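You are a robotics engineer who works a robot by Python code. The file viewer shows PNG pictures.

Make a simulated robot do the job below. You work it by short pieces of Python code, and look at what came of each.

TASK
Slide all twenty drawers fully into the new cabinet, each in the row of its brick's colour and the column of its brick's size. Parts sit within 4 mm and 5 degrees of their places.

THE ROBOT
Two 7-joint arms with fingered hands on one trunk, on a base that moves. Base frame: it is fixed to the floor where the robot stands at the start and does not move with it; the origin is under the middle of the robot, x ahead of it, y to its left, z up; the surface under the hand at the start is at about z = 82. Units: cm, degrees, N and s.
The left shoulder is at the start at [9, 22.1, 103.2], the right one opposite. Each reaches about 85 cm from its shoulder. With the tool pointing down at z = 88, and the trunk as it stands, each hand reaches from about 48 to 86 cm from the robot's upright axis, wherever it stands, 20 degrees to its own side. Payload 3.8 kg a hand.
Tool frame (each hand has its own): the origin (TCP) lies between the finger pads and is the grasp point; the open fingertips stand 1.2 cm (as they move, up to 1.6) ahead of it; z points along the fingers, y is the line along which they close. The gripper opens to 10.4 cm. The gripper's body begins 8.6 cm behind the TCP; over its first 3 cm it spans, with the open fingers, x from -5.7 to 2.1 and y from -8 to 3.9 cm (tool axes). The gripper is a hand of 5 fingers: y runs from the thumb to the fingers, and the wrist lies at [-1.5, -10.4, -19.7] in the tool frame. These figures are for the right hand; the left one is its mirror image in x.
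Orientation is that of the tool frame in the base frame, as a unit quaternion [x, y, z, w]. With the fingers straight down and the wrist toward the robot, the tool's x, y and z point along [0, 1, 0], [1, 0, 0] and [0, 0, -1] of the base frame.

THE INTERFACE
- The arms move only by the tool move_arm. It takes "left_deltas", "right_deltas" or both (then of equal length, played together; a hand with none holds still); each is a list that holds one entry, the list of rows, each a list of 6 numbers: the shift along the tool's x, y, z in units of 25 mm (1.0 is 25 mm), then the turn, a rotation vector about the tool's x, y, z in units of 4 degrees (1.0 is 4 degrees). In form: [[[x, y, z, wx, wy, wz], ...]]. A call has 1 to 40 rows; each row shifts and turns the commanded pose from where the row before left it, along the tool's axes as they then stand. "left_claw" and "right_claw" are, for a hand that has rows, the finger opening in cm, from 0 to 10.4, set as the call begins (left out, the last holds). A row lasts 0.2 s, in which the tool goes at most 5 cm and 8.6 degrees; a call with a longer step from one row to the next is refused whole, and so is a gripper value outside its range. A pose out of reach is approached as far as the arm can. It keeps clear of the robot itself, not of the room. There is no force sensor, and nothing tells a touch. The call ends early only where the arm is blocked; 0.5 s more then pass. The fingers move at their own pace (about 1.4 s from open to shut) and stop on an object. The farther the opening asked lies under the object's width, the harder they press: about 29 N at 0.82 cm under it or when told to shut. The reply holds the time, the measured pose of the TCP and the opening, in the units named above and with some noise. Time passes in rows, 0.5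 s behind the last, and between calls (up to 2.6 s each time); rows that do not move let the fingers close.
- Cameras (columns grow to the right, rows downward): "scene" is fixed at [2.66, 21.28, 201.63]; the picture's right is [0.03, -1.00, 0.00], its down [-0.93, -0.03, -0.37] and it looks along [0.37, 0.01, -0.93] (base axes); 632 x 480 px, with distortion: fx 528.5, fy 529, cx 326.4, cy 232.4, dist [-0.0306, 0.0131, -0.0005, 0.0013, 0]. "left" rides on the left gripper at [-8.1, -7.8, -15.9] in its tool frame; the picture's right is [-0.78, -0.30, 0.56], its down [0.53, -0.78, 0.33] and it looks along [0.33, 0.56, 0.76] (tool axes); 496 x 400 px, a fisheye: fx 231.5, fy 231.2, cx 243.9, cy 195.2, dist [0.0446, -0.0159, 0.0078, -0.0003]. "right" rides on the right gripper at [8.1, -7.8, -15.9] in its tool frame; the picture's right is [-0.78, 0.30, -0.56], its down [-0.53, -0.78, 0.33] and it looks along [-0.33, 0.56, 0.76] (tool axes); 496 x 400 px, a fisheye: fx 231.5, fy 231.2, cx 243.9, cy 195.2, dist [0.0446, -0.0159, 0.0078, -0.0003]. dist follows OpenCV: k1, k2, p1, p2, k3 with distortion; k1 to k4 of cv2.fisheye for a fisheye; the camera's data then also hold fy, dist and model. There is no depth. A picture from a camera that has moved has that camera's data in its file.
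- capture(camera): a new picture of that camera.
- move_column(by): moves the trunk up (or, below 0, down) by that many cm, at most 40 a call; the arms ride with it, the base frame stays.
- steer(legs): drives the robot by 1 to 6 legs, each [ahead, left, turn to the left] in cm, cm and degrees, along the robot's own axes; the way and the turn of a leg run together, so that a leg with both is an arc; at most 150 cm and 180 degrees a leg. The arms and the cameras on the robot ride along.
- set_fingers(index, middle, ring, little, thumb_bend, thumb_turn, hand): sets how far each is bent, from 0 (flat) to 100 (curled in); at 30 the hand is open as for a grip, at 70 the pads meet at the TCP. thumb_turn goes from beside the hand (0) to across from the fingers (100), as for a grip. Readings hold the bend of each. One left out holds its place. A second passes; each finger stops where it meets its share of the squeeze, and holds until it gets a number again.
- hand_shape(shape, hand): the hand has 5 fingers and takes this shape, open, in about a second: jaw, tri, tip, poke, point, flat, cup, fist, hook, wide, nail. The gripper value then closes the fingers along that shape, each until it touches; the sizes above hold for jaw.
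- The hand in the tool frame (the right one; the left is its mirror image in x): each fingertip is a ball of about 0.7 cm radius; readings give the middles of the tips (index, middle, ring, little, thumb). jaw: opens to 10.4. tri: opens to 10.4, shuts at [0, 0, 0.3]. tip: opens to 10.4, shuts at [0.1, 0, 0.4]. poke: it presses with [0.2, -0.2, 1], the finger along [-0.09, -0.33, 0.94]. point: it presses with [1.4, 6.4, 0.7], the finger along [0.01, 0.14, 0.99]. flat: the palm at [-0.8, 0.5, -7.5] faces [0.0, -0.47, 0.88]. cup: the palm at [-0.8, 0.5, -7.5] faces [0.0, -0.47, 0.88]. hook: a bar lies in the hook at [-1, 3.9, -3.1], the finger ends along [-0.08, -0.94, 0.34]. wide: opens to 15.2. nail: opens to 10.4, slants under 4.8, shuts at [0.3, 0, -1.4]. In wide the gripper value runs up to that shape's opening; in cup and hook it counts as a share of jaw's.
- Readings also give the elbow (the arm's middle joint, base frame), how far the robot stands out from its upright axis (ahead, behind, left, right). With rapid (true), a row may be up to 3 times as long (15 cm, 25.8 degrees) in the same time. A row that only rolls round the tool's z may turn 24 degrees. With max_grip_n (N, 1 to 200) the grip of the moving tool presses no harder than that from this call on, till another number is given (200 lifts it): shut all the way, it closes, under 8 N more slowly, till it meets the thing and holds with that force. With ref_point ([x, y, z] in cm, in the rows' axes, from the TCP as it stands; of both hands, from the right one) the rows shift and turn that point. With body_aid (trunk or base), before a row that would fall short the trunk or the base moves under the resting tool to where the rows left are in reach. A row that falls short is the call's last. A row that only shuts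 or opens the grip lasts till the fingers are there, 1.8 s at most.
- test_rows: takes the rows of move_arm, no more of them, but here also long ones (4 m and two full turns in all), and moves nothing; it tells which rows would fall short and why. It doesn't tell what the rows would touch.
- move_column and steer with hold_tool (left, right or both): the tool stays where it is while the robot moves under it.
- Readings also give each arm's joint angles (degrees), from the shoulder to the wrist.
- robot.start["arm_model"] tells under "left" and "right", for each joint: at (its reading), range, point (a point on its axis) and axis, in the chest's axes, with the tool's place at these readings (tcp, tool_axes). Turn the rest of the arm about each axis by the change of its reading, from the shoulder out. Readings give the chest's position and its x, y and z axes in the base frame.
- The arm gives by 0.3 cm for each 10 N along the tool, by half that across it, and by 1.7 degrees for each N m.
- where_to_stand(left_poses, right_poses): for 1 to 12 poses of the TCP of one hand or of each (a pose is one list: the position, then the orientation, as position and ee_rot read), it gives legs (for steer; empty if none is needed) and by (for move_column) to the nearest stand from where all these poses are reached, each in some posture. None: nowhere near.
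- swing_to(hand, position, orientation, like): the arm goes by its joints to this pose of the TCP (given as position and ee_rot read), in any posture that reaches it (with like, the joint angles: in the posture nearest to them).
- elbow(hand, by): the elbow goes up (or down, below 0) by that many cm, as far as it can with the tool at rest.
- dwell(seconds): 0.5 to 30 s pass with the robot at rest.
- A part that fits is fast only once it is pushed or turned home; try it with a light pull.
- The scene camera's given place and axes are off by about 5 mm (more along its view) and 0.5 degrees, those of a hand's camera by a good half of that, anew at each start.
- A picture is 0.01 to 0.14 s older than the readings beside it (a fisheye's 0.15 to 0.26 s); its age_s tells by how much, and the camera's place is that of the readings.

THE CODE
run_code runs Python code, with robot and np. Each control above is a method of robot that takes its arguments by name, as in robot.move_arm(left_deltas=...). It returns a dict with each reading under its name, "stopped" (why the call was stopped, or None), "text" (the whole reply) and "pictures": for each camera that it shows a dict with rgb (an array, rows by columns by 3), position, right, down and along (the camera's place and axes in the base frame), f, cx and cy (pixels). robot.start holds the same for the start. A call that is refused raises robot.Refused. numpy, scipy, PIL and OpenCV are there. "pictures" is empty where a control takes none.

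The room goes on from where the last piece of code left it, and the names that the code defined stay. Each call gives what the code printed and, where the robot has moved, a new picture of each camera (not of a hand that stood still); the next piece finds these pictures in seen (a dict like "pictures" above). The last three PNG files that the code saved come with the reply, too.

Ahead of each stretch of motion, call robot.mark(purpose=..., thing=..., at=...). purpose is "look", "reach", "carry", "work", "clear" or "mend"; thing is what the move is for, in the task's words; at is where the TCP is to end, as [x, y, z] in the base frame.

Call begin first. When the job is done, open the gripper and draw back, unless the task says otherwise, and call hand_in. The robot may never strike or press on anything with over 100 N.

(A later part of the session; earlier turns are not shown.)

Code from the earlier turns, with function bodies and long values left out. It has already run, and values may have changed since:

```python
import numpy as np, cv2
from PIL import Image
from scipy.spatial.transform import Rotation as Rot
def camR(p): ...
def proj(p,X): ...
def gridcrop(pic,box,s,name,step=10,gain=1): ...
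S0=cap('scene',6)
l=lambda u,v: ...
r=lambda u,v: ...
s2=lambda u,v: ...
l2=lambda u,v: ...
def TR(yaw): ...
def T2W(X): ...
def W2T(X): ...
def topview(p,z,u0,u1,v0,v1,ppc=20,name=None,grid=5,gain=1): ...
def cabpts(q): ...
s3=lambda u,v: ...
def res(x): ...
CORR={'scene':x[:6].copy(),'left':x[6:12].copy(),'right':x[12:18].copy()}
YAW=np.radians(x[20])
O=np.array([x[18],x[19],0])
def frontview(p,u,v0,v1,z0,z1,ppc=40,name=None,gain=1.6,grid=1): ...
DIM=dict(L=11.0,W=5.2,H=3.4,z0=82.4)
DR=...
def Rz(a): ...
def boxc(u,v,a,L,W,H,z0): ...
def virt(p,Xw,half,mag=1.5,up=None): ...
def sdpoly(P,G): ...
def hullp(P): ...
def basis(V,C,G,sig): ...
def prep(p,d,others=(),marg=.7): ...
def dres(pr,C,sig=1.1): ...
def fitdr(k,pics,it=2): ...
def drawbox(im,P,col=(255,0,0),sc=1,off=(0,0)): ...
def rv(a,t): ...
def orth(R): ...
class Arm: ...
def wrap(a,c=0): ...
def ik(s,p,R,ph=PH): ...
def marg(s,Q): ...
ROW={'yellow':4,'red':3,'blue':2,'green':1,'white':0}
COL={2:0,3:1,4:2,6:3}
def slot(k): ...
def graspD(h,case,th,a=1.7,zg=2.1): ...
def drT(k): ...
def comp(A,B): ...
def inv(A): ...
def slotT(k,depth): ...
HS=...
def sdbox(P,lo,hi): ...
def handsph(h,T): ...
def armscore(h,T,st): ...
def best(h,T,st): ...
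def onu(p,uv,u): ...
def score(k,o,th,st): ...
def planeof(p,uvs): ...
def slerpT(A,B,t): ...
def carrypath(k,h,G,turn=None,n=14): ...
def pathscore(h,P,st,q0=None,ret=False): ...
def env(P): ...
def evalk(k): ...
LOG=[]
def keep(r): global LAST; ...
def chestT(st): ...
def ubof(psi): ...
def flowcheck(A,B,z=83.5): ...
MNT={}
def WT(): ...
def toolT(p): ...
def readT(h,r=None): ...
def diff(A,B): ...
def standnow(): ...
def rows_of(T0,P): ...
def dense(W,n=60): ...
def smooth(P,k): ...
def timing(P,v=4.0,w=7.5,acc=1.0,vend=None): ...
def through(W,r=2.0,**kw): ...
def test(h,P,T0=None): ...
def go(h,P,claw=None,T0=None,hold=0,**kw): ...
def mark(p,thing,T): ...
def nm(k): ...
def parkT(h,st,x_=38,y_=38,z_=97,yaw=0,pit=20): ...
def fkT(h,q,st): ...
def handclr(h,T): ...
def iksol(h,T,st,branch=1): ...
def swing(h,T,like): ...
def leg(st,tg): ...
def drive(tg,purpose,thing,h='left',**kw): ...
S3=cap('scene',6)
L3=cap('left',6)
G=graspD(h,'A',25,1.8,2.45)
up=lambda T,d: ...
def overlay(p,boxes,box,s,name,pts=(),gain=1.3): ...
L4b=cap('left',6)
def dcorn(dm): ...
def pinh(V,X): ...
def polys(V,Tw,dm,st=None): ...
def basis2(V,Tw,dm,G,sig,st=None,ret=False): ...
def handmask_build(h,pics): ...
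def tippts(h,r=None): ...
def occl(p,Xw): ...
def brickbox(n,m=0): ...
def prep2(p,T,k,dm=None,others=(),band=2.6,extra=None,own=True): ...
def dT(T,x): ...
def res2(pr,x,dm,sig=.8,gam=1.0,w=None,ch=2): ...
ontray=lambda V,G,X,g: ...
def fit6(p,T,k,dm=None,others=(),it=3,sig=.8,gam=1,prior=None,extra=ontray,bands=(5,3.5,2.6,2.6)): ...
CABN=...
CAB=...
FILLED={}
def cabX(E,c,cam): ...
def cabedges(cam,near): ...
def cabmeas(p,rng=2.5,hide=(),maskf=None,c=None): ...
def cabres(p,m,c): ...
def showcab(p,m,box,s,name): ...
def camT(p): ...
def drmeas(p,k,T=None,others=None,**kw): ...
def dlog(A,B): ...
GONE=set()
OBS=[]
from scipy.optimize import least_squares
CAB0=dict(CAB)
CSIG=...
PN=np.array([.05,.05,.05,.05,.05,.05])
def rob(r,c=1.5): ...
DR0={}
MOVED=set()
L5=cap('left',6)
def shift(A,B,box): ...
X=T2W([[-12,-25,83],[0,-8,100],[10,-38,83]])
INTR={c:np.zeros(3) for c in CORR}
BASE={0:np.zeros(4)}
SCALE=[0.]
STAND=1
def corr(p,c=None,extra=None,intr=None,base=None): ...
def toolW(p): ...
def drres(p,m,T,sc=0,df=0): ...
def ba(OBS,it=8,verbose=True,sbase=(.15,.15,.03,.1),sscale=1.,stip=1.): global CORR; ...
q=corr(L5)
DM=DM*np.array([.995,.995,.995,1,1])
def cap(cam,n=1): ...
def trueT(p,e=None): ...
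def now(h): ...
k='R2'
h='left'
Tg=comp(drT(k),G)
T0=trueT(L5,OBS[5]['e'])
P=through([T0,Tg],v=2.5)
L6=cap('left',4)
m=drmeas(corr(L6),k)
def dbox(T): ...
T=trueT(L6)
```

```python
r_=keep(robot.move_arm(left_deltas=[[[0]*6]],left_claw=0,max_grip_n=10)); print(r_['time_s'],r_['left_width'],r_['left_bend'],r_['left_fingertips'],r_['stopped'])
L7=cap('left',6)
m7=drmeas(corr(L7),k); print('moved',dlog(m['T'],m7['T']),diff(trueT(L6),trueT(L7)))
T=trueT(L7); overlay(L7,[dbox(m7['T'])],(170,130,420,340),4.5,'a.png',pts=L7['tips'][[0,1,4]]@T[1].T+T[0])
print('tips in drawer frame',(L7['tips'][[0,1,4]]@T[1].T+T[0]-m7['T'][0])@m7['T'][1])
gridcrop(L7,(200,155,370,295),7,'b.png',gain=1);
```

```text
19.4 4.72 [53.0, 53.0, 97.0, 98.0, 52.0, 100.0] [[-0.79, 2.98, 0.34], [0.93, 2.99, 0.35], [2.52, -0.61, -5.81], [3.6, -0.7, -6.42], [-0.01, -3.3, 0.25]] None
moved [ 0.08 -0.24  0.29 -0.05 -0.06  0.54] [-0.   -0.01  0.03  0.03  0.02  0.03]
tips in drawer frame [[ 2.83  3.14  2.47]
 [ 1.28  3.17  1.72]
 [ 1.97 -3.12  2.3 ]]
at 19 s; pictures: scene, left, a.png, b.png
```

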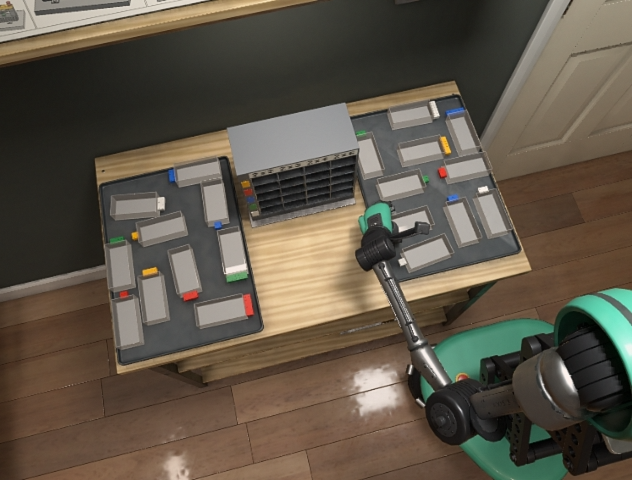

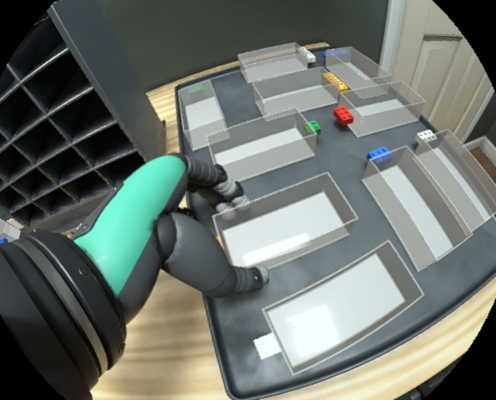

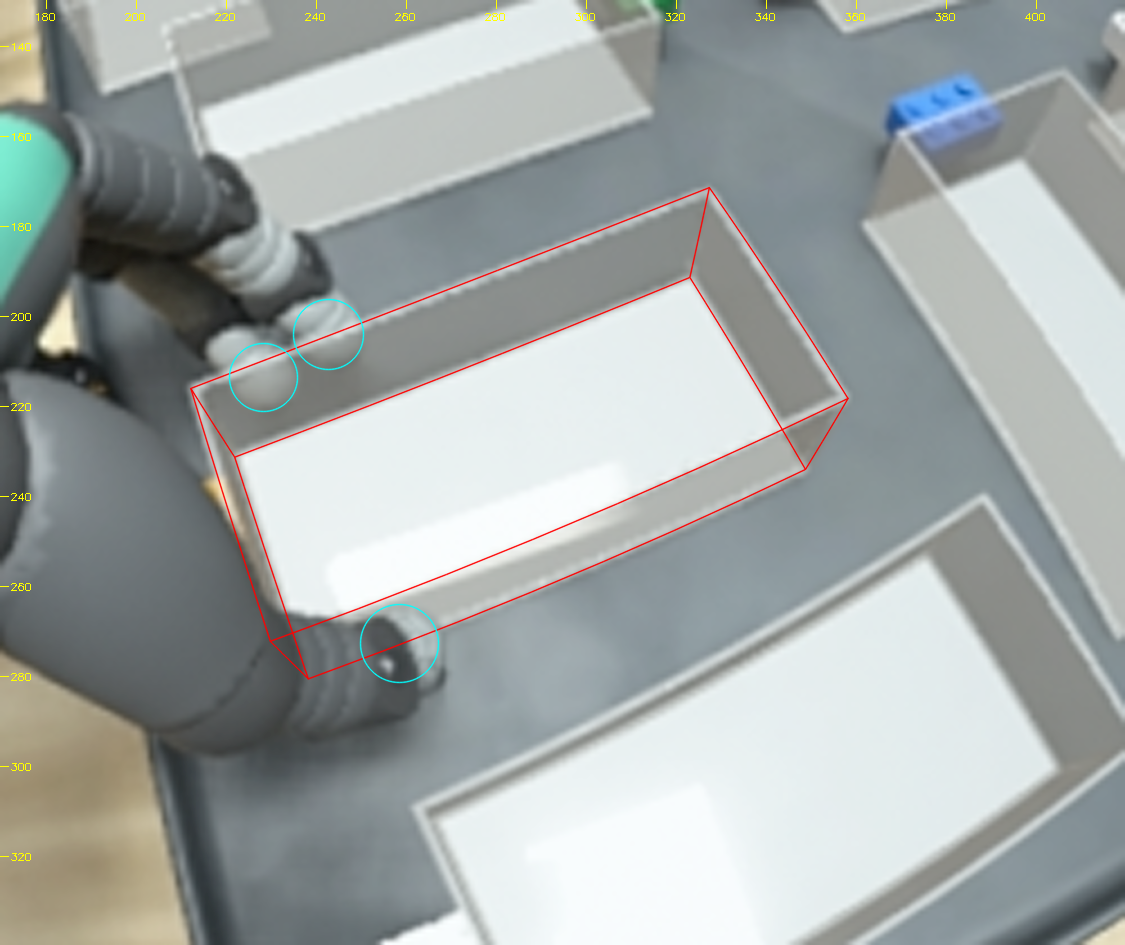

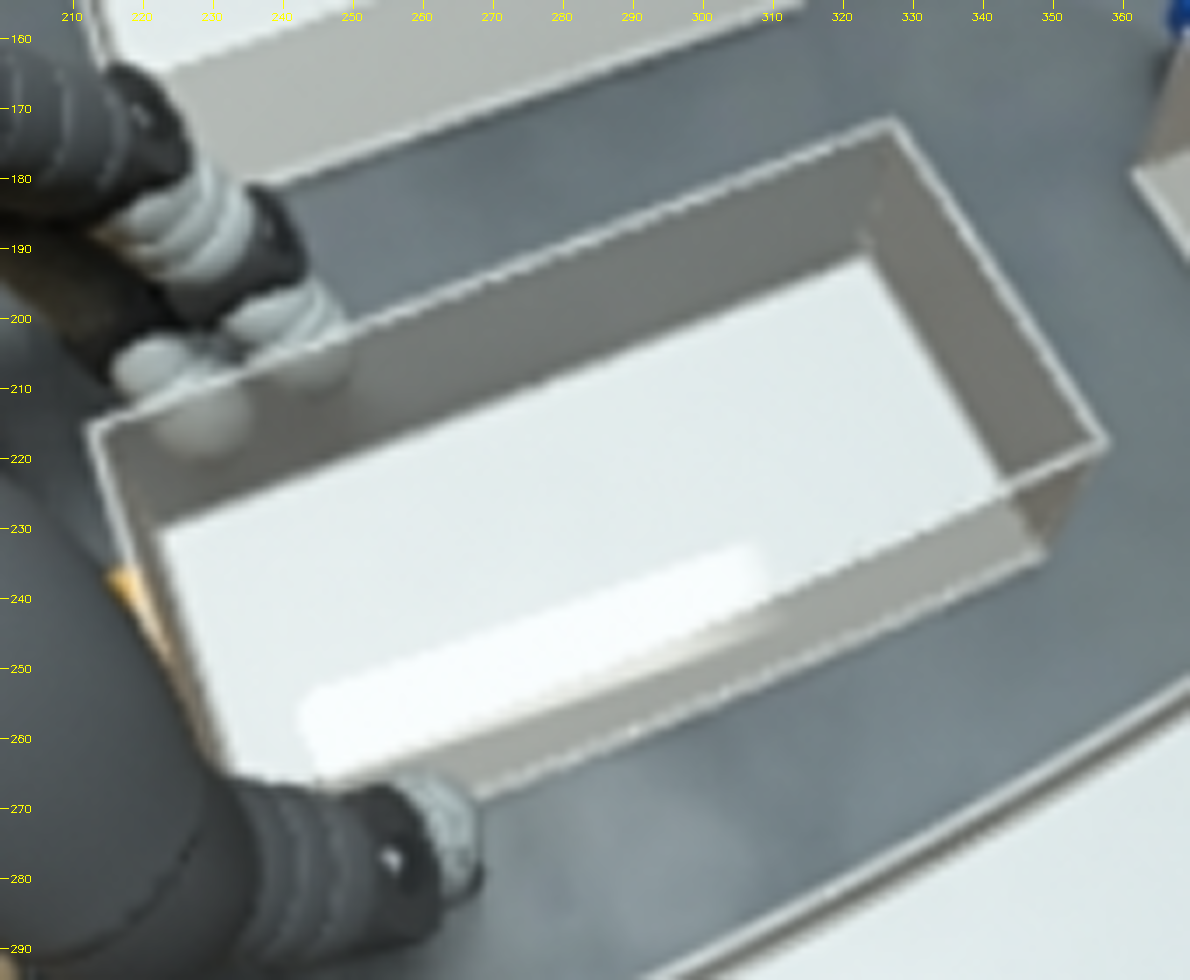

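```python
print([(l['time_s']) for l in LOG])
q=corr(L7); OBS.append(dict(name='L7',p=L7,dr=[m for m in (drmeas(q,k_,sig=.75) for k_ in ['R1','R3','R6','R8','R9','R10']) if m],cab=cabmeas(q,2.5),e=np.zeros(6),tip=np.array([[243.5,204.2],[228,213.3],[258.8,273.5]])))
ba(OBS,it=8)
prs=[]
for o,ks in ((OBS[5],['R1','R2','R3','R9']),(OBS[-1],['R1','R2','R3','R9'])):
    q=corr(o['p'],extra=o['e'])
    for k_ in ks:
        f6=fit6(q,drT(k_),k_,others=[j for j in DR if j!=k_],sig=.75); pr=f6[1]; print(o['name'],k_,dlog(drT(k_),f6[0])); 
        pr['Tw']=comp(WT(),drT(k_)); prs.append((pr,f6[3]))
def f(z): return np.concatenate([res2(pr,[z[7+3*i],z[8+3*i],z[5],0,0,z[9+3*i]],z[:5],z[6],1,w) for i,(pr,w) in enumerate(prs)])
so=least_squares(f,np.r_[DM,0,.75,np.zeros(3*len(prs))],x_scale=.1,max_nfev=15); print(np.round(so.x[:7],3).tolist(),so.x[7:].reshape(-1,3),np.std(so.fun))
pr,w=prs[5]; r=res2(pr,[*so.x[22:24],so.x[5],0,0,so.x[24]],so.x[:5],so.x[6]); im=np.full(pr['n']**2,128.); im[pr['m']]=128+r*4
Image.fromarray(cv2.resize(np.clip(im,0,255).reshape(pr['n'],-1).astype(np.uint8),None,fx=5,fy=5,interpolation=cv2.INTER_NEAREST)).save('a.png')
```

```text
[5.1, 10.0, 13.0, 13.9, 16.3, 16.8, 18.0, 19.4]
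cost 639.6 scale 0.15 z0 82.122 base {1: array([-0.12, -0.1 ,  0.01,  0.01])}
scene [ 0.51  0.2  -0.    0.09  0.21  0.07] [0.08 0.09 0.11 0.2  0.18 0.18]
left [-0.24 -0.28 -0.19  0.16  0.24  0.12] [0.06 0.06 0.1  0.04 0.04 0.11]
right [ 0.04  0.09  0.11 -0.08 -0.06  0.41] [0.12 0.12 0.12 0.14 0.13 0.12]
du=0.108(0.09) dv=-0.287(0.06) dz=84.848(0.13) yaw=-0.031(0.12) pv=5.634(0.01) pz=3.879(0.01) tv=0.187(0.04) r=0.060(0.01) labT=106.404(0.11) labB=104.338(0.11) labL=11.176(0.07) labR=-11.611(0.07) top=106.752(0.11) left=13.400(0.50) right=-12.077(0.08) back=11.478(0.04) sqL=13.168(0.06) sqR=11.522(0.06) sqH=1.425(0.03) sqZ=1.948(0.08) squ=-0.016(0.04) labu=-0.032(0.01)
S3 [-0. -0. -0.  0. -0. -0.] rms 0.56 dr 1.16 
S0 [ 0.  0.  0. -0.  0.  0.] rms 1.11 dr 1.11 
L0 [ 0.01  0.01 -0.02 -0.03 -0.01 -0.01] rms 0.54 dr 1.38 
L2 [ 0.04 -0.01 -0.01  0.01  0.02  0.02] rms 0.55 dr 1.35 
L3 [ 0.03  0.08 -0.01 -0.08  0.03  0.07] rms 0.78 dr 1.14 
L5 [-0.   -0.04  0.09  0.1  -0.05 -0.02] rms 0.88 dr 1.23 [-0.02 -1.16 -0.2   0.28  0.35  0.99]
R0 [ 0.    0.01 -0.01  0.   -0.01 -0.02] rms 0.61 dr 1.01 
R2 [-0.   -0.    0.01 -0.    0.01  0.03] rms 0.9 dr 1.53 
L7 [-0.08 -0.05 -0.05  0.02  0.03 -0.05] rms 0.66 dr 0.88 [-0.77 -0.29  0.28  0.36 -0.21 -0.67]
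L5 R1 [-0.05  0.01  0.08  0.17  0.36  0.05]
L5 R2 [-0.03 -0.01  0.02  0.44 -0.15 -0.01]
L5 R3 [-0.11 -0.14 -0.2  -0.85  0.3  -0.17]
L5 R9 [-0.02 -0.02  0.03  0.28  0.41  0.22]
L7 R1 [-0.04  0.    0.05  0.21  0.09 -0.01]
L7 R2 [-0.01 -0.29  0.01  0.86  0.32  0.95]
L7 R3 [-0.01 -0.03 -0.05 -0.    0.39 -0.27]
L7 R9 [-0.01 -0.01  0.02  0.36  0.36  0.23]
[10.973, 5.182, 3.071, 0.122, -0.191, 0.282, 0.721] [[-0.04 -0.    0.07]
 [-0.04 -0.01  0.02]
 [-0.03  0.03  0.07]
 [-0.05 -0.02 -0.01]
 [-0.03 -0.   -0.01]
 [-0.04 -0.28  0.64]
 [-0.04  0.05  0.  ]
 [-0.04 -0.03 -0.02]] 5.576296173859173
at 19 s; pictures: a.png
```

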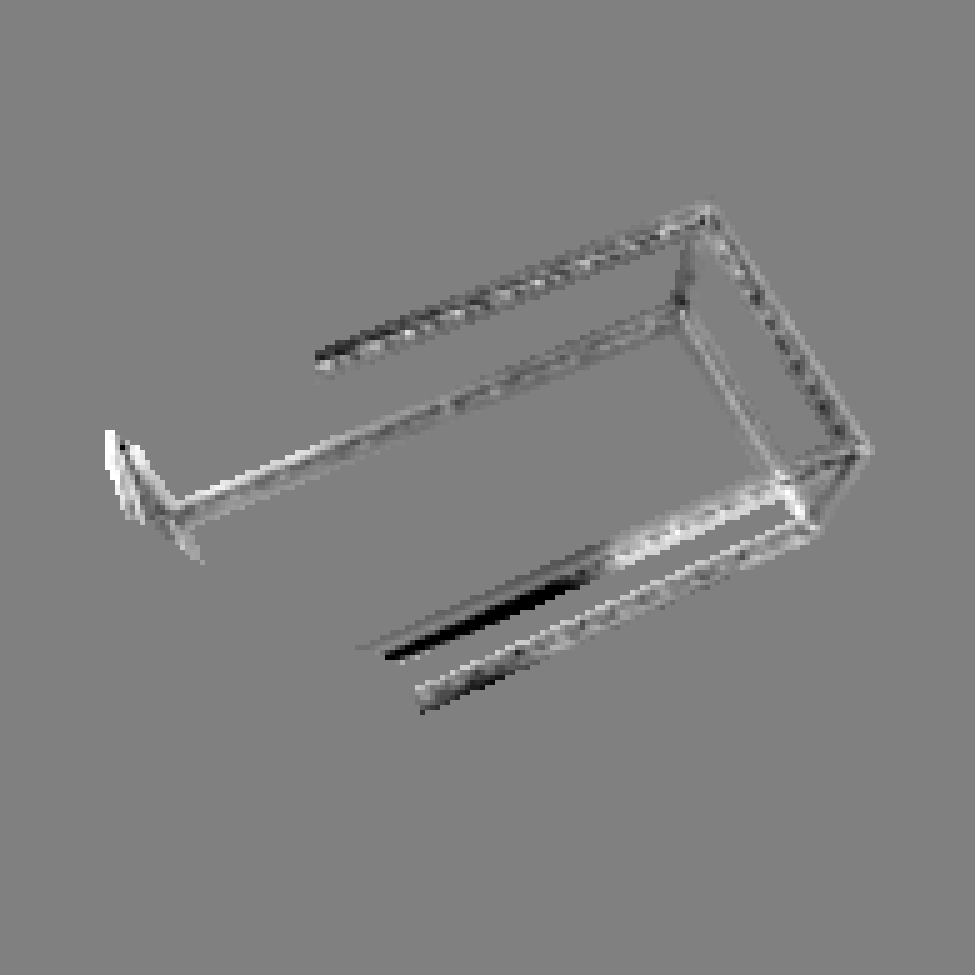

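```python
DM=np.array([10.97,5.18,3.36,.122,.13]); DIM['L']=DM[0]
def cabF(): return (np.array([CAB['du'],0,0.]),Rz(CAB['yaw']))
GAP=.13
def slotT(k,depth,dv=0,dz=0):
    i,j=COL[DR[k][4]],ROW[DR[k][3]]
    return comp(cabF(),(np.array([depth-DM[0],CAB['dv']+(1.5-i)*CAB['pv']+dv,CAB['dz']+(j+1)*CAB['pz']-GAP-DM[2]+dz]),np.eye(3)))
def fit3(p,k,T,it=2):
    """pose of a drawer that stands flat on the tray"""
    for i in range(it):
        pr=prep2(p,T,k,others=[j for j in DR if j!=k and j not in GONE],band=3.5 if i==0 else 2.6,extra=ontray); w=None;x=np.zeros(3)
        for j in range(2):
            so=least_squares(lambda x:res2(pr,[x[0],x[1],0,0,0,x[2]],DM,.75,1,w),x,x_scale=[.1,.1,1],max_nfev=10); x=so.x
            r=res2(pr,[x[0],x[1],0,0,0,x[2]],DM,.75); w=1/np.sqrt(1+(r/(2.5*1.48*np.median(np.abs(r))))**2)
        T=dT(T,[x[0],x[1],0,0,0,x[2]])
    return T
def sdobb(P,T,lo,hi): return sdbox((P-T[0])@T[1],lo,hi)
def drpts(k):
    g=np.array([[a,b,c] for a in np.linspace(0,DM[0],7) for b in (-2.6,0,2.6) for c in (0,3.4)]); return np.vstack([g,brickbox(DR[k][4])])
def obst(P,skip=()):
    c=[sdbox(P,[0.1,-12.1,80],[11.6,13.5,106.8]),30-P[...,0],sdbox(P,[5.5,-90,138],[30,90,200]),sdbox(P,[-28,-49,70],[28,50,82.1])]
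    for (i,j),n in FILLED.items():
        v=CAB['dv']+(1.5-i)*CAB['pv'];z=CAB['dz']+j*CAB['pz']+.25; c.append(sdbox(P,[-1.6,v-.4*n,z+1.1],[.2,v+.4*n,z+2.5]))
    for o in DR:
        if o in GONE or o in skip: continue
        c.append(sdobb(P,drT(o),[0,-2.6,0],[11,2.6,3.4])); c.append(sdobb(P,drT(o),[-1.6,-.4*DR[o][4],1.1],[0,.4*DR[o][4],2.5]))
    return np.minimum.reduce(c)
def fingsph(h,w):
    y=w/2+.7; S=[]
    for x_ in (.8,-.95): S+=[[x_,y,.35,.72],[x_,y+.35,-.7,.8],[x_,y*.85+1.4,-1.9,.9],[x_*.9,y*.6+2.4,-3.3,1.0]]
    S+=[[0,-y-.1,.25,.75],[0,-y-.55,-.8,.9],[0,-y*.8-1.5,-2.2,1.1],[0,-y*.5-2.7,-4,1.5]]
    S=np.array(S); S[:,0]*=1 if h=='right' else -1; return S
def clr(h,P,k=None,Gi=None,w=5.0,skip=(),full=False):
    S=np.vstack([HS*([1,1,1,1] if h=='right' else [-1,1,1,1]),fingsph(h,w)]); out=[]
    for T in P:
        c=obst(S[:,:3]@T[1].T+T[0],(k,)+tuple(skip))-S[:,3]; d=9
        if Gi is not None: D=comp(T,Gi); d=obst(drpts(k)@D[1].T+D[0],(k,)).min()
        out.append([c[:len(HS)].min(),c[len(HS):].min(),d])
    out=np.array(out); return out if full else out.min(0)
def carry(k,h,T0,Gi,turn=None,pre=-1.2,lift=4.6,uback=2.0,vias=(),zmid=None):
    """rows from the tray to the front of the slot; Gi: drawer in the tool frame"""
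    T1=comp(slotT(k,pre),inv(Gi)); A=(T0[0]+[0,0,lift],T0[1]); B=(T1[0]+[-uback,0,0],T1[1])
    D0=comp(T0,Gi); a0=np.degrees(np.arctan2(D0[1][1,0],D0[1][0,0]))
    if turn is not None: a0=wrap(a0,turn)
    pts=np.array([A[0],*vias,B[0]]); s_=np.r_[0,np.cumsum(np.linalg.norm(np.diff(pts,axis=0),axis=1))]; s_/=s_[-1]
    R1=Rz(a0)@T1[1]; W=[T0,A]
    for t in np.linspace(0,1,17)[1:]:
        p=np.array([np.interp(t,s_,pts[:,a]) for a in range(3)]); W.append((p,Rz(-a0*t)@slerpT((p,T0[1]),(p,R1),t)[1]))
    return through(W+[T1],r=1.5)
def settle(s=.5): keep(robot.dwell(seconds=s))
e7=OBS[-1]['e']; q7=corr(L7,extra=e7); T0=trueT(L7,e7); D3=fit3(q7,k,m7['T']); 
D3=(np.r_[D3[0][:2],DIM['z0']],Rz(np.degrees(np.arctan2(m7['T'][1][1,0],m7['T'][1][0,0])))); D3=fit3(q7,k,D3); D6=fit6(q7,D3,k,others=['R1','R3'],sig=.75)[0]
print(dlog(drT(k),D3),dlog(D3,D6)); Gi=comp(inv(T0),D3); Gi6=comp(inv(T0),D6); print(diff(inv(G),Gi))
P=carry(k,h,T0,Gi); print(len(P),test(h,P+[comp(slotT(k,10),inv(Gi))],T0)); print(clr(h,P,k,Gi,full=True).T)
```

```text
[-0.02 -0.28  0.    0.    0.    0.64] [ 0.02  0.01 -0.03  0.7   0.34  0.33]
[ 0.19 -0.12  0.03 -0.2  -0.08 -0.6 ]
16 every row is in reach
[[ 4.34  6.07  5.47  5.5   6.04  6.64  7.27  7.93  8.61  9.3   9.99 10.69 11.37 11.91 11.33 10.31]
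 [ 1.69  3.13  4.69  5.99  6.2   6.6   7.03  7.51  8.04  8.45  8.89  9.36  9.86 10.28  9.61  8.57]
 [ 1.3   2.82  4.18  4.53  5.04  5.88  5.27  3.33  2.78  2.56  2.47  2.51  2.7   2.96  2.23  1.19]]
at 19 s; pictures: scene
```

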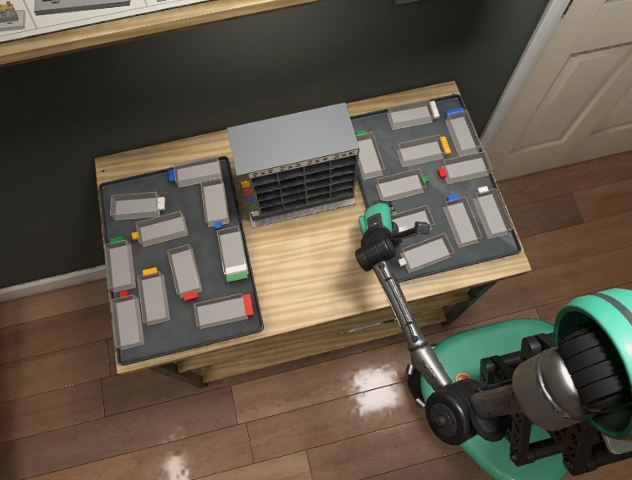

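```python
mark('carry',nm(k),comp(slotT(k,5.5),inv(Gi))); GONE.add(k); MOVED.add(k)
r_=go(h,P,T0=T0); La=cap('left',6); settle(); L8=cap('left',6); S8=cap('scene',6)
print(shift(La,L8,(280,100,400,200)),diff(trueT(La),trueT(L8)),LAST['left_fingertips'])
T=trueT(L8); D=comp(T,Gi); m8=cabmeas(corr(L8),3,hide=[dbox(D)]); print(len(m8['E']))
overlay(L8,[dbox(D)],(170,60,460,340),4,'a.png'); showcab(corr(L8),m8,(170,20,496,340),3.6,'b.png')
overlay(S8,[dbox(D)],(230,130,380,250),7,'c.png')
```

```text
left t=23.0 rows=16 err [-0.03  0.21 -0.01 -0.22  0.4  -0.12] w 4.65 q [  9  24  27 109  -6 -90  71]
[-0.55  0.02] [-0.01 -0.02 -0.01  0.03 -0.05 -0.08] [[-0.9, 2.88, 0.41], [0.84, 3.01, 0.38], [2.54, -0.39, -6.64], [3.71, -0.64, -6.95], [-0.11, -3.29, 0.39]]
81
at 24 s; pictures: scene, left, a.png, b.png, c.png
```

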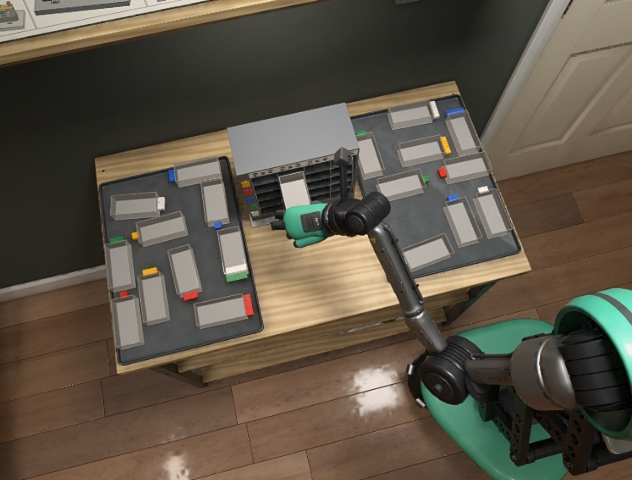

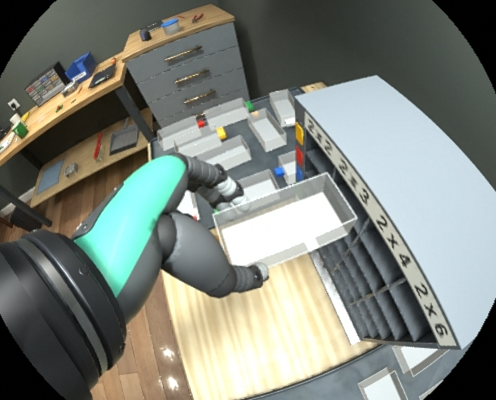

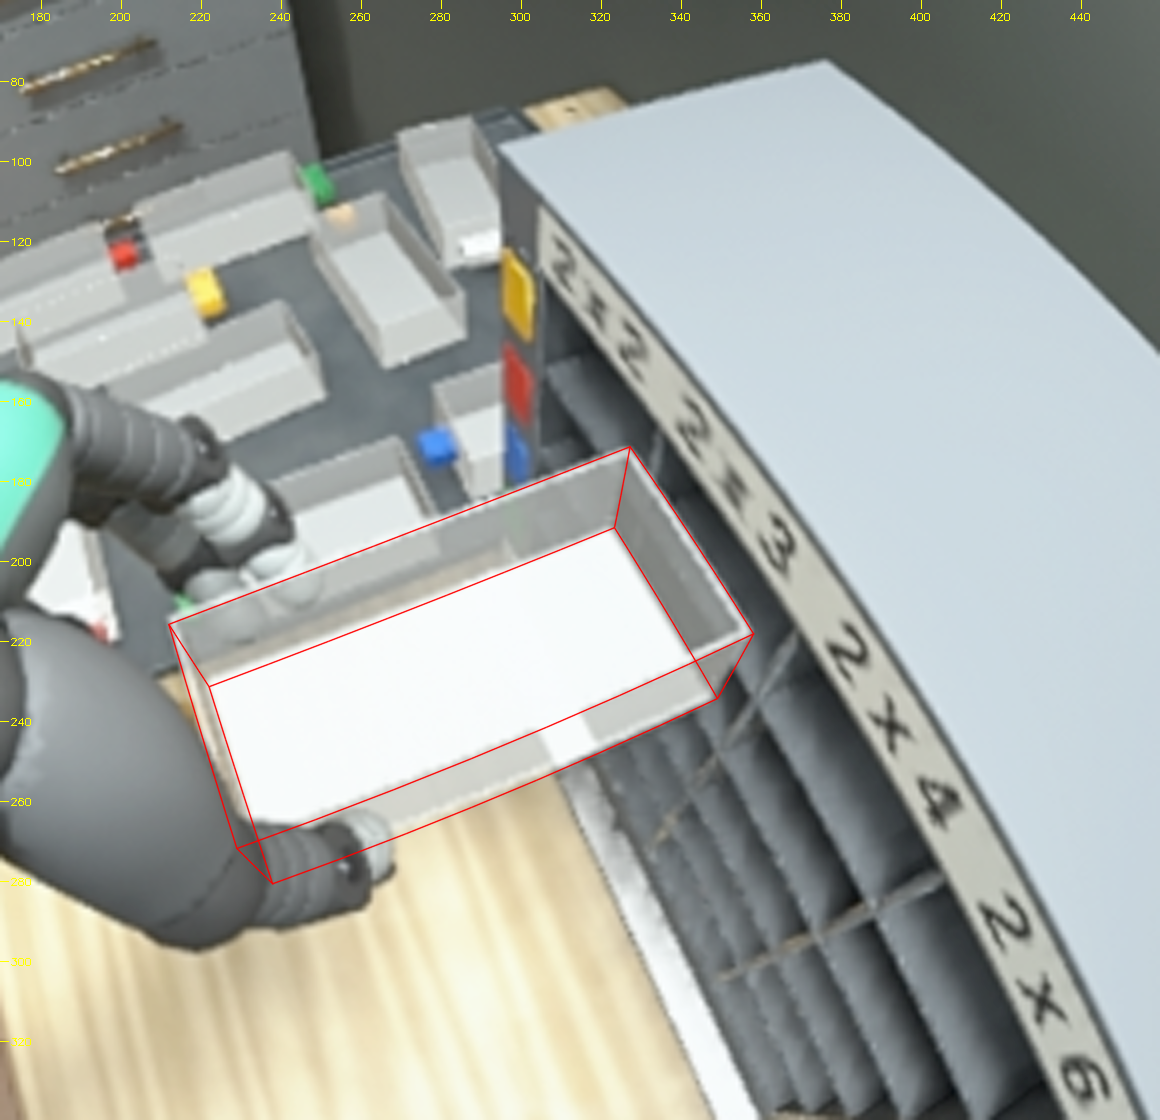

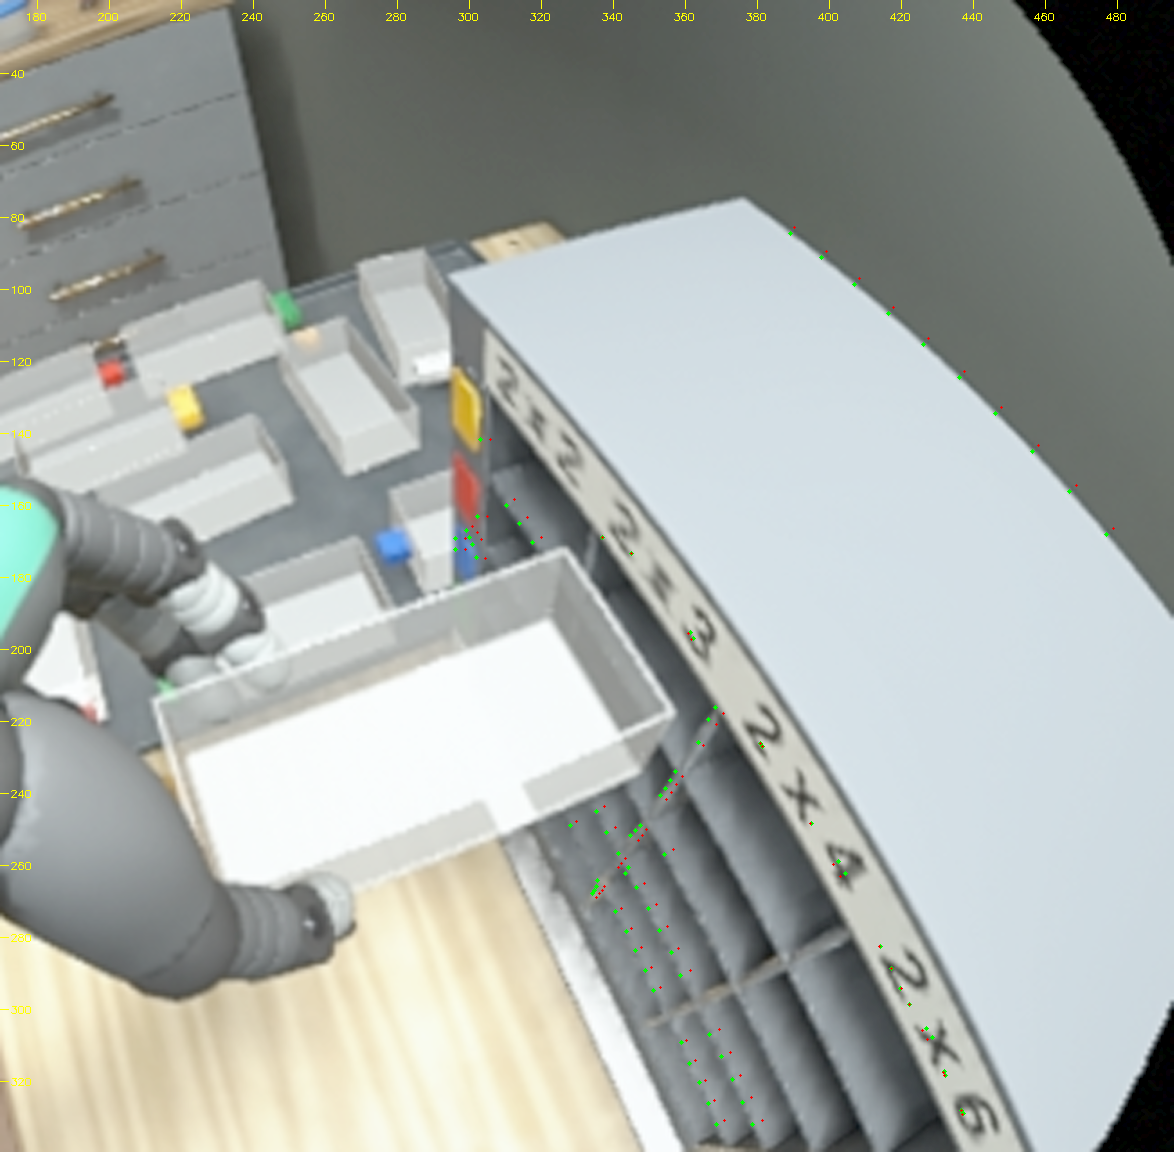

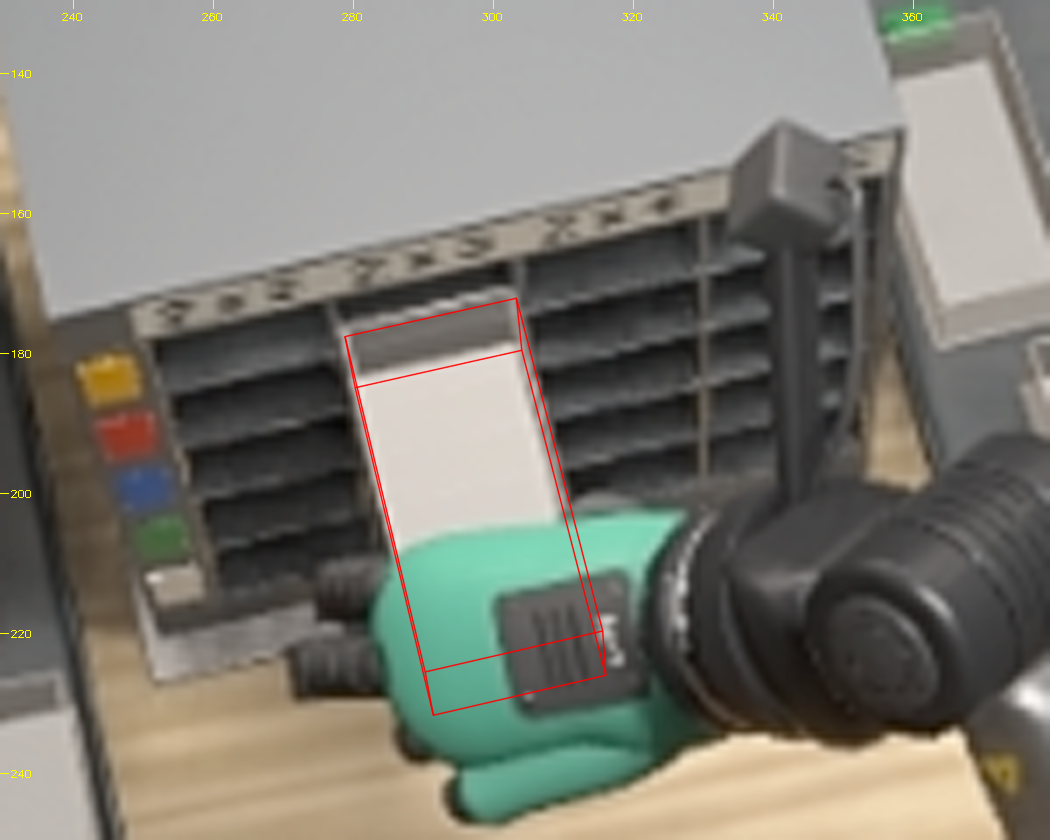

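```python
HP=np.array([(-5,228),(30,226),(70,230),(98,193),(128,166),(165,149),(188,150),(192,200),(218,228),(234,262),(232,300),(195,294),(165,277),(152,305),(132,325),(127,355),(92,405),(-5,405)])
HM={'left':cv2.fillPoly(np.zeros((400,496),np.uint8),[HP.astype(np.int32)],1)}; HM['right']=cv2.fillPoly(np.zeros((400,496),np.uint8),[(HP*[-1,1]+[487,0]+(HP[:,:1]<0)*[15,0]).astype(np.int32)],1)
HM={h_:cv2.dilate(m_,np.ones((5,5),np.uint8)) for h_,m_ in HM.items()}
def occl(p,Xw):
    if p['cam']=='scene': return np.zeros(len(Xw),bool)
    h=p['cam']; sg=1 if h=='right' else -1; T=toolW(p); c=(p['position']-T[0])@T[1]; tp=p.get('tips')
    if tp is None: tp=np.array([[.7*sg,5.8,.3],[-1*sg,5.9,.4],[0,0,0],[0,0,0],[0,-5.9,.2]])
    uv=np.round(proj(p,Xw)).astype(int); m=HM[h][np.clip(uv[:,1],0,399),np.clip(uv[:,0],0,495)]>0
    d=(Xw-T[0])@T[1]-c; d/=np.linalg.norm(d,axis=1,keepdims=True)
    kn=tp[4]*[1,.85,0]+[0,-1.3,-2]; caps=[(tp[4],kn,1.05,1.3),(kn,[0,-3.6,-6.5],1.3,2.1)]
    for i in (0,1): kn=tp[i]*[1,.55,0]+[0,2.8,-2.6]; caps+=[(tp[i],kn,.9,1.15),(kn,[tp[i][0],3,-6.5],1.15,1.5)]
    for a,b,r0,r1 in caps:
        for t in np.linspace(0,1,9):
            s_=np.array(a)*(1-t)+np.array(b)*t-c; m|=(np.linalg.norm(np.cross(d,s_),axis=1)<r0*(1-t)+r1*t)&(d@s_>0)
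    return m
def cabedges(cam,near):
    E=[];TG=[];IN=[];CHN=[]
    def add(e,tg,inn,ch=-1): E.append(e);TG.append(tg);IN.append(inn);CHN.append(ch)
    V,Z,U=np.eye(3)[1],np.eye(3)[2],np.eye(3)[0]
    for i in range(4):
        for j in range(5):
            if (i,j) in FILLED: continue
            vs=CAB['dv']+(1.5-i)*CAB['pv']; zc=CAB['dz']+(j+1)*CAB['pz']
            if cam[2]>zc and j<4 and (i,j+1) not in FILLED:
                for t in (-1.7,-.85,0,.85,1.7): add([0,i,j,t,0],V,Z)
            for sg in (1,-1):
                if near and sg*(cam[1]-(vs+sg*2.7))>1.0 and (i-sg,j) not in FILLED:
                    for t in (-.7,-1.3,-1.9,-2.5): add([1,i,j,t,sg],Z,V*sg)
    for t in np.arange(-10.5,10.6,1):
        if near: add([2,0,0,t,0],V,-Z)
        add([3,0,0,t,0],V,Z)
    for t in (104.9,105.4,105.9): add([4,0,0,t,0],Z,-V); near and add([5,0,0,t,0],Z,V)
    if cam[2]>109:
        for t in np.arange(-11,13,1.2):
            add([7,0,0,t,0],V,-U); (near or t>11.5) and add([6,0,0,t,0],V,U)
        for t in np.arange(.8,11,.9):
            (near or cam[1]<-14) and add([9,0,0,t,0],U,V); (near or cam[1]>16) and add([8,0,0,t,0],U,-V)
    for j in range(5):
        for sg in (1,-1):
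            for t in (11.95,12.35,12.75): near and add([10,0,j,t,sg],V,-Z*sg,j)
            for t in (-.7,0,.7): add([11,0,j,t,sg],Z,-V*sg,j)
    return np.array(E,float),np.array(TG),np.array(IN),np.array(CHN)
def sub(m,s_): return {a:b[s_] for a,b in m.items()}
def solvee(p,m,e,pn,extra=None):
    f=lambda e:np.r_[rob(cabres(corr(p,extra=e),m,CAB)/.25)*.5,e/pn,extra(e) if extra else []]
    so=least_squares(f,e,x_scale=.1); return so.x,np.linalg.inv(so.jac.T@so.jac)
def cabloc(p,hide=(),pn=np.array([.15,.15,.15,.12,.12,.12]),r0=5):
    e=np.zeros(6); m=cabmeas(corr(p),r0,hide); s_=np.isin(m['E'][:,0],(3,4,5,7,8,9,11))
    if s_.sum()>10:
        so=least_squares(lambda e:np.r_[cabres(corr(p,extra=e),sub(m,s_),CAB),e/pn*.3],e,loss='soft_l1',f_scale=.5); e=so.x
    for rng in (1.6,1.1):
        m=cabmeas(corr(p,extra=e),rng,hide); e,C=solvee(p,m,e,pn)
    return e,m,C
CAB['left']=13.45
e8,m8,C8=cabloc(L8,[dbox(D)],pn=np.full(6,.3)); print(e8,np.sqrt(np.diag(C8)),len(m8['E']))
r=cabres(corr(L8,extra=e8),m8,CAB); print({int(kd):(int((m8['E'][:,0]==kd).sum()),np.median(r[m8['E'][:,0]==kd]).round(2)) for kd in np.unique(m8['E'][:,0])})
showcab(corr(L8,extra=e8),m8,(270,60,496,360),4,'b.png')
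for o in OBS:
    if o['cab'] is not None: o['cab']=cabmeas(corr(o['p'],extra=o['e']),1.2)
q=corr(L8,extra=e8); OBS.append(dict(name='L8',p=L8,dr=[],cab=m8,e=np.zeros(6)))
ba(OBS,it=12)
```

```text
[ 0.23 -0.11 -0.27  0.32 -0.22 -0.06] [0.09 0.09 0.05 0.04 0.05 0.03] 187
{0: (47, np.float64(-0.02)), 1: (18, np.float64(-0.13)), 2: (22, np.float64(0.33)), 3: (22, np.float64(-0.01)), 4: (3, np.float64(-0.04)), 6: (19, np.float64(0.43)), 7: (14, np.float64(-0.12)), 8: (12, np.float64(0.15)), 10: (14, np.float64(0.03)), 11: (16, np.float64(0.32))}
cost 746.1 scale -0.02 z0 82.339 base {1: array([-0.01, -0.06,  0.01, -0.06])}
scene [0.57 0.3  0.13 0.34 0.14 0.03] [0.08 0.09 0.1  0.19 0.17 0.16]
left [-0.14 -0.17 -0.1   0.23  0.2  -0.11] [0.05 0.05 0.08 0.03 0.04 0.08]
right [-0.01  0.13  0.19 -0.03 -0.04  0.28] [0.11 0.11 0.12 0.13 0.12 0.11]
du=-0.038(0.08) dv=-0.312(0.06) dz=84.989(0.11) yaw=0.138(0.11) pv=5.624(0.01) pz=3.892(0.01) tv=0.181(0.03) r=0.058(0.01) labT=106.603(0.09) labB=104.525(0.09) labL=11.140(0.06) labR=-11.630(0.07) top=106.883(0.09) left=13.538(0.07) right=-12.040(0.07) back=11.503(0.03) sqL=13.138(0.06) sqR=11.484(0.06) sqH=1.401(0.02) sqZ=1.963(0.05) squ=-0.036(0.02) labu=-0.042(0.01)
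S3 [-0. -0.  0.  0. -0. -0.] rms 0.56 dr 1.18 
S0 [ 0.  0. -0. -0.  0.  0.] rms 1.1 dr 1.1 
L0 [ 0.02 -0.   -0.02 -0.02 -0.01 -0.  ] rms 0.56 dr 1.39 
L2 [ 0.04 -0.03 -0.    0.02  0.03  0.02] rms 0.56 dr 1.36 
L3 [ 0.06  0.08  0.01 -0.09  0.08  0.08] rms 0.75 dr 1.15 
L5 [-0.02 -0.03  0.08  0.11 -0.04 -0.02] rms 0.8 dr 1.24 [-0.32 -1.13 -0.33  0.16 -0.55  0.  ]
R0 [ 0.    0.01 -0.    0.   -0.01 -0.02] rms 0.6 dr 1.01 
R2 [-0.   -0.    0.01 -0.    0.01  0.03] rms 0.87 dr 1.53 
L7 [-0.11 -0.06 -0.04  0.02  0.05 -0.06] rms 0.63 dr 0.89 [-1.13 -0.35  0.09  0.15 -1.02 -1.54]
L8 [ 0.03  0.   -0.03  0.07 -0.02 -0.04] rms 0.45 dr
at 24 s; pictures: b.png
```

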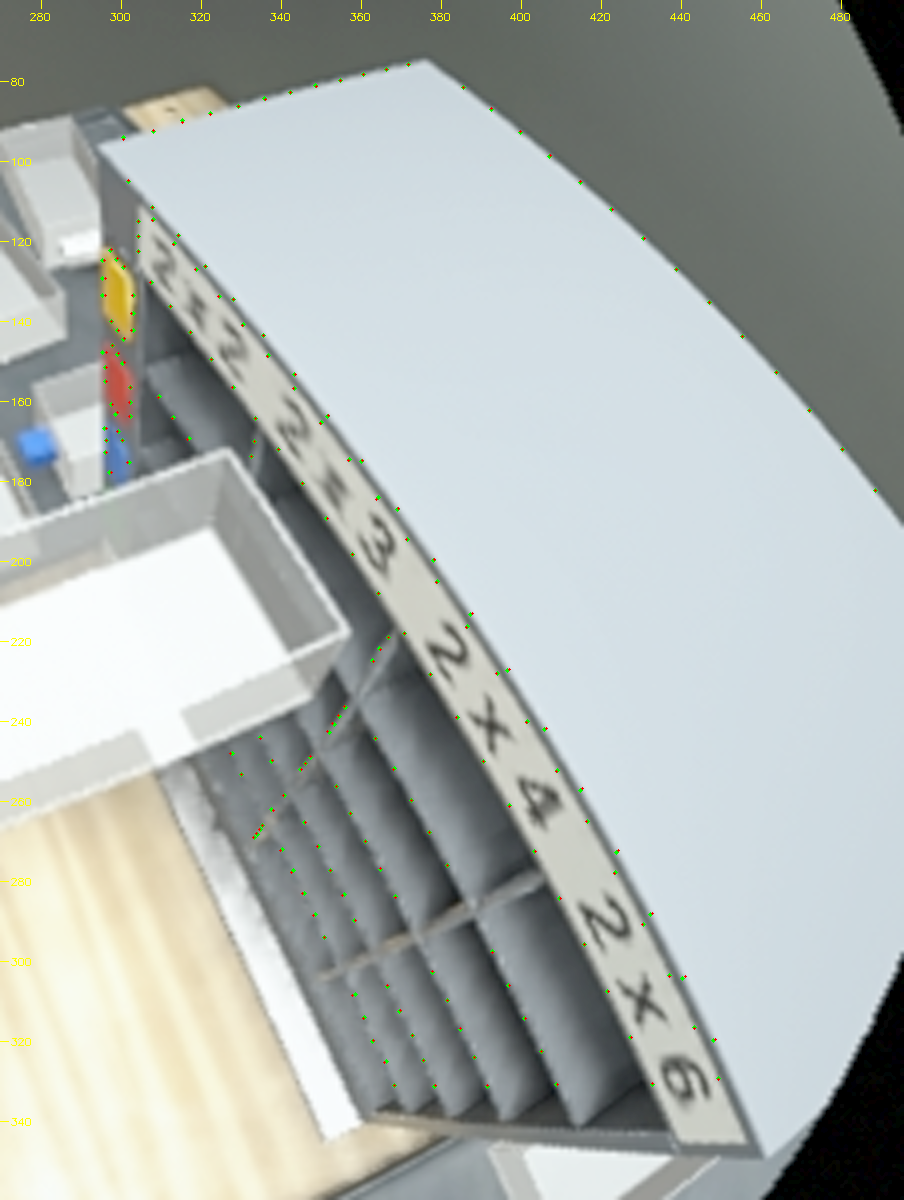

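```python
import matplotlib; matplotlib.use('Agg'); import matplotlib.pyplot as plt
def cabW(X): return T2W(np.asarray(X)@Rz(CAB['yaw']).T+[CAB['du'],0,0])
def prof(q,X):
    uv=proj(q,cabW(X.reshape(-1,3))).astype(np.float32).reshape(*X.shape[:2],2); return cv2.remap(q['rgb'].astype(np.float32).mean(2),uv[...,0],uv[...,1],cv2.INTER_CUBIC).mean(1)
fig,ax=plt.subplots(2,1,figsize=(16,11))
for o in OBS:
    if o['name'] in('L5','L7','L0','L8'):
        q=corr(o['p'],extra=o['e']); z=np.arange(84,107.5,.02); Z,V=np.meshgrid(z,np.linspace(-10,-7.5,20),indexing='ij'); ax[0].plot(z,prof(q,np.stack([0*Z,V,Z],-1)),label=o['name']+str(W2T(q['position']).round()))
        v=np.arange(-13,12,.02); V,Z=np.meshgrid(v,np.linspace(97.6,99.8,20),indexing='ij'); ax[1].plot(v,prof(q,np.stack([0*Z,V,Z],-1)))
for j in range(6): ax[0].axvline(CAB['dz']+j*CAB['pz'],c='k',lw=.5);ax[0].axvline(CAB['dz']+j*CAB['pz']+.2,c='k',lw=.5)
for i in range(-2,3):
    for s_ in(-.1,.1): ax[1].axvline(CAB['dv']+i*CAB['pv']+s_,c='k',lw=.5)
ax[0].legend();ax[0].set_xlim(92,107.5);ax[0].set_xticks(np.arange(92,107.5,1));ax[1].set_xticks(np.arange(-13,12,1));plt.tight_layout();plt.savefig('a.png',dpi=90);plt.close()
```

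```text
Traceback (most recent call last):
  File "code42", line 2, in <module>
    import matplotlib; matplotlib.use('Agg'); import matplotlib.pyplot as plt
    ^^^^^^^^^^^^^^^^^
ModuleNotFoundError: No module named 'matplotlib'
at 24 s; pictures: none, as the robot has not moved
```

```python
def cabW(X): return T2W(np.asarray(X)@Rz(CAB['yaw']).T+[CAB['du'],0,0])
def prof(q,X):
    uv=proj(q,cabW(X.reshape(-1,3))).astype(np.float32).reshape(*X.shape[:2],2); return cv2.remap(q['rgb'].astype(np.float32).mean(2),uv[...,0],uv[...,1],cv2.INTER_CUBIC).mean(1)
def plot(x,ys,vl=(),W=1500,H=450,ymax=256):
    im=np.full((H,W,3),255,np.uint8); fx=lambda a:(np.asarray(a)-x[0])/(x[-1]-x[0])*W
    for a in np.arange(np.ceil(x[0]),x[-1]): cv2.putText(im,'%g'%a,(int(fx(a)),H-4),0,.4,(0,0,0)); cv2.line(im,(int(fx(a)),H-15),(int(fx(a)),H),(0,0,0))
    for a in vl: cv2.line(im,(int(fx(a)),0),(int(fx(a)),H-15),(150,150,150))
    for y,c in zip(ys,[(255,0,0),(0,150,0),(0,0,255),(200,0,200),(0,180,180),(0,0,0)]): cv2.polylines(im,[np.c_[fx(x),H-y/ymax*H].astype(np.int32)],False,c,1,cv2.LINE_AA)
    return im
z=np.arange(92,107.5,.02);v=np.arange(-13,7,.02);A=[];B=[]
for o in OBS:
    if o['name'] in('L5','L7','L0','L8'):
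        q=corr(o['p'],extra=o['e']); print(o['name'],W2T(q['position'])); Z,V=np.meshgrid(z,np.linspace(-10,-7.5,20),indexing='ij'); A.append(prof(q,np.stack([0*Z,V,Z],-1)))
        V,Z=np.meshgrid(v,np.linspace(97.6,99.8,20),indexing='ij'); B.append(prof(q,np.stack([0*Z,V,Z],-1)))
Image.fromarray(np.vstack([plot(z,A,[CAB['dz']+j*CAB['pz']+s_ for j in range(6) for s_ in(0,.2)]),plot(v,B,[CAB['dv']+i*CAB['pv']+s_ for i in range(-2,3) for s_ in(-.1,.1)],ymax=180)])).save('a.png')
frontview(corr(L7,extra=OBS[-2]['e']),0,-14,10,84,108,44,'c.png',gain=1.8);
```

```text
L0 [-20.1    8.12 131.34]
L5 [-18.13 -20.41 107.48]
L7 [-18.32 -20.24 102.44]
L8 [ -9.19  -5.18 121.11]
at 24 s; pictures: a.png, c.png
```

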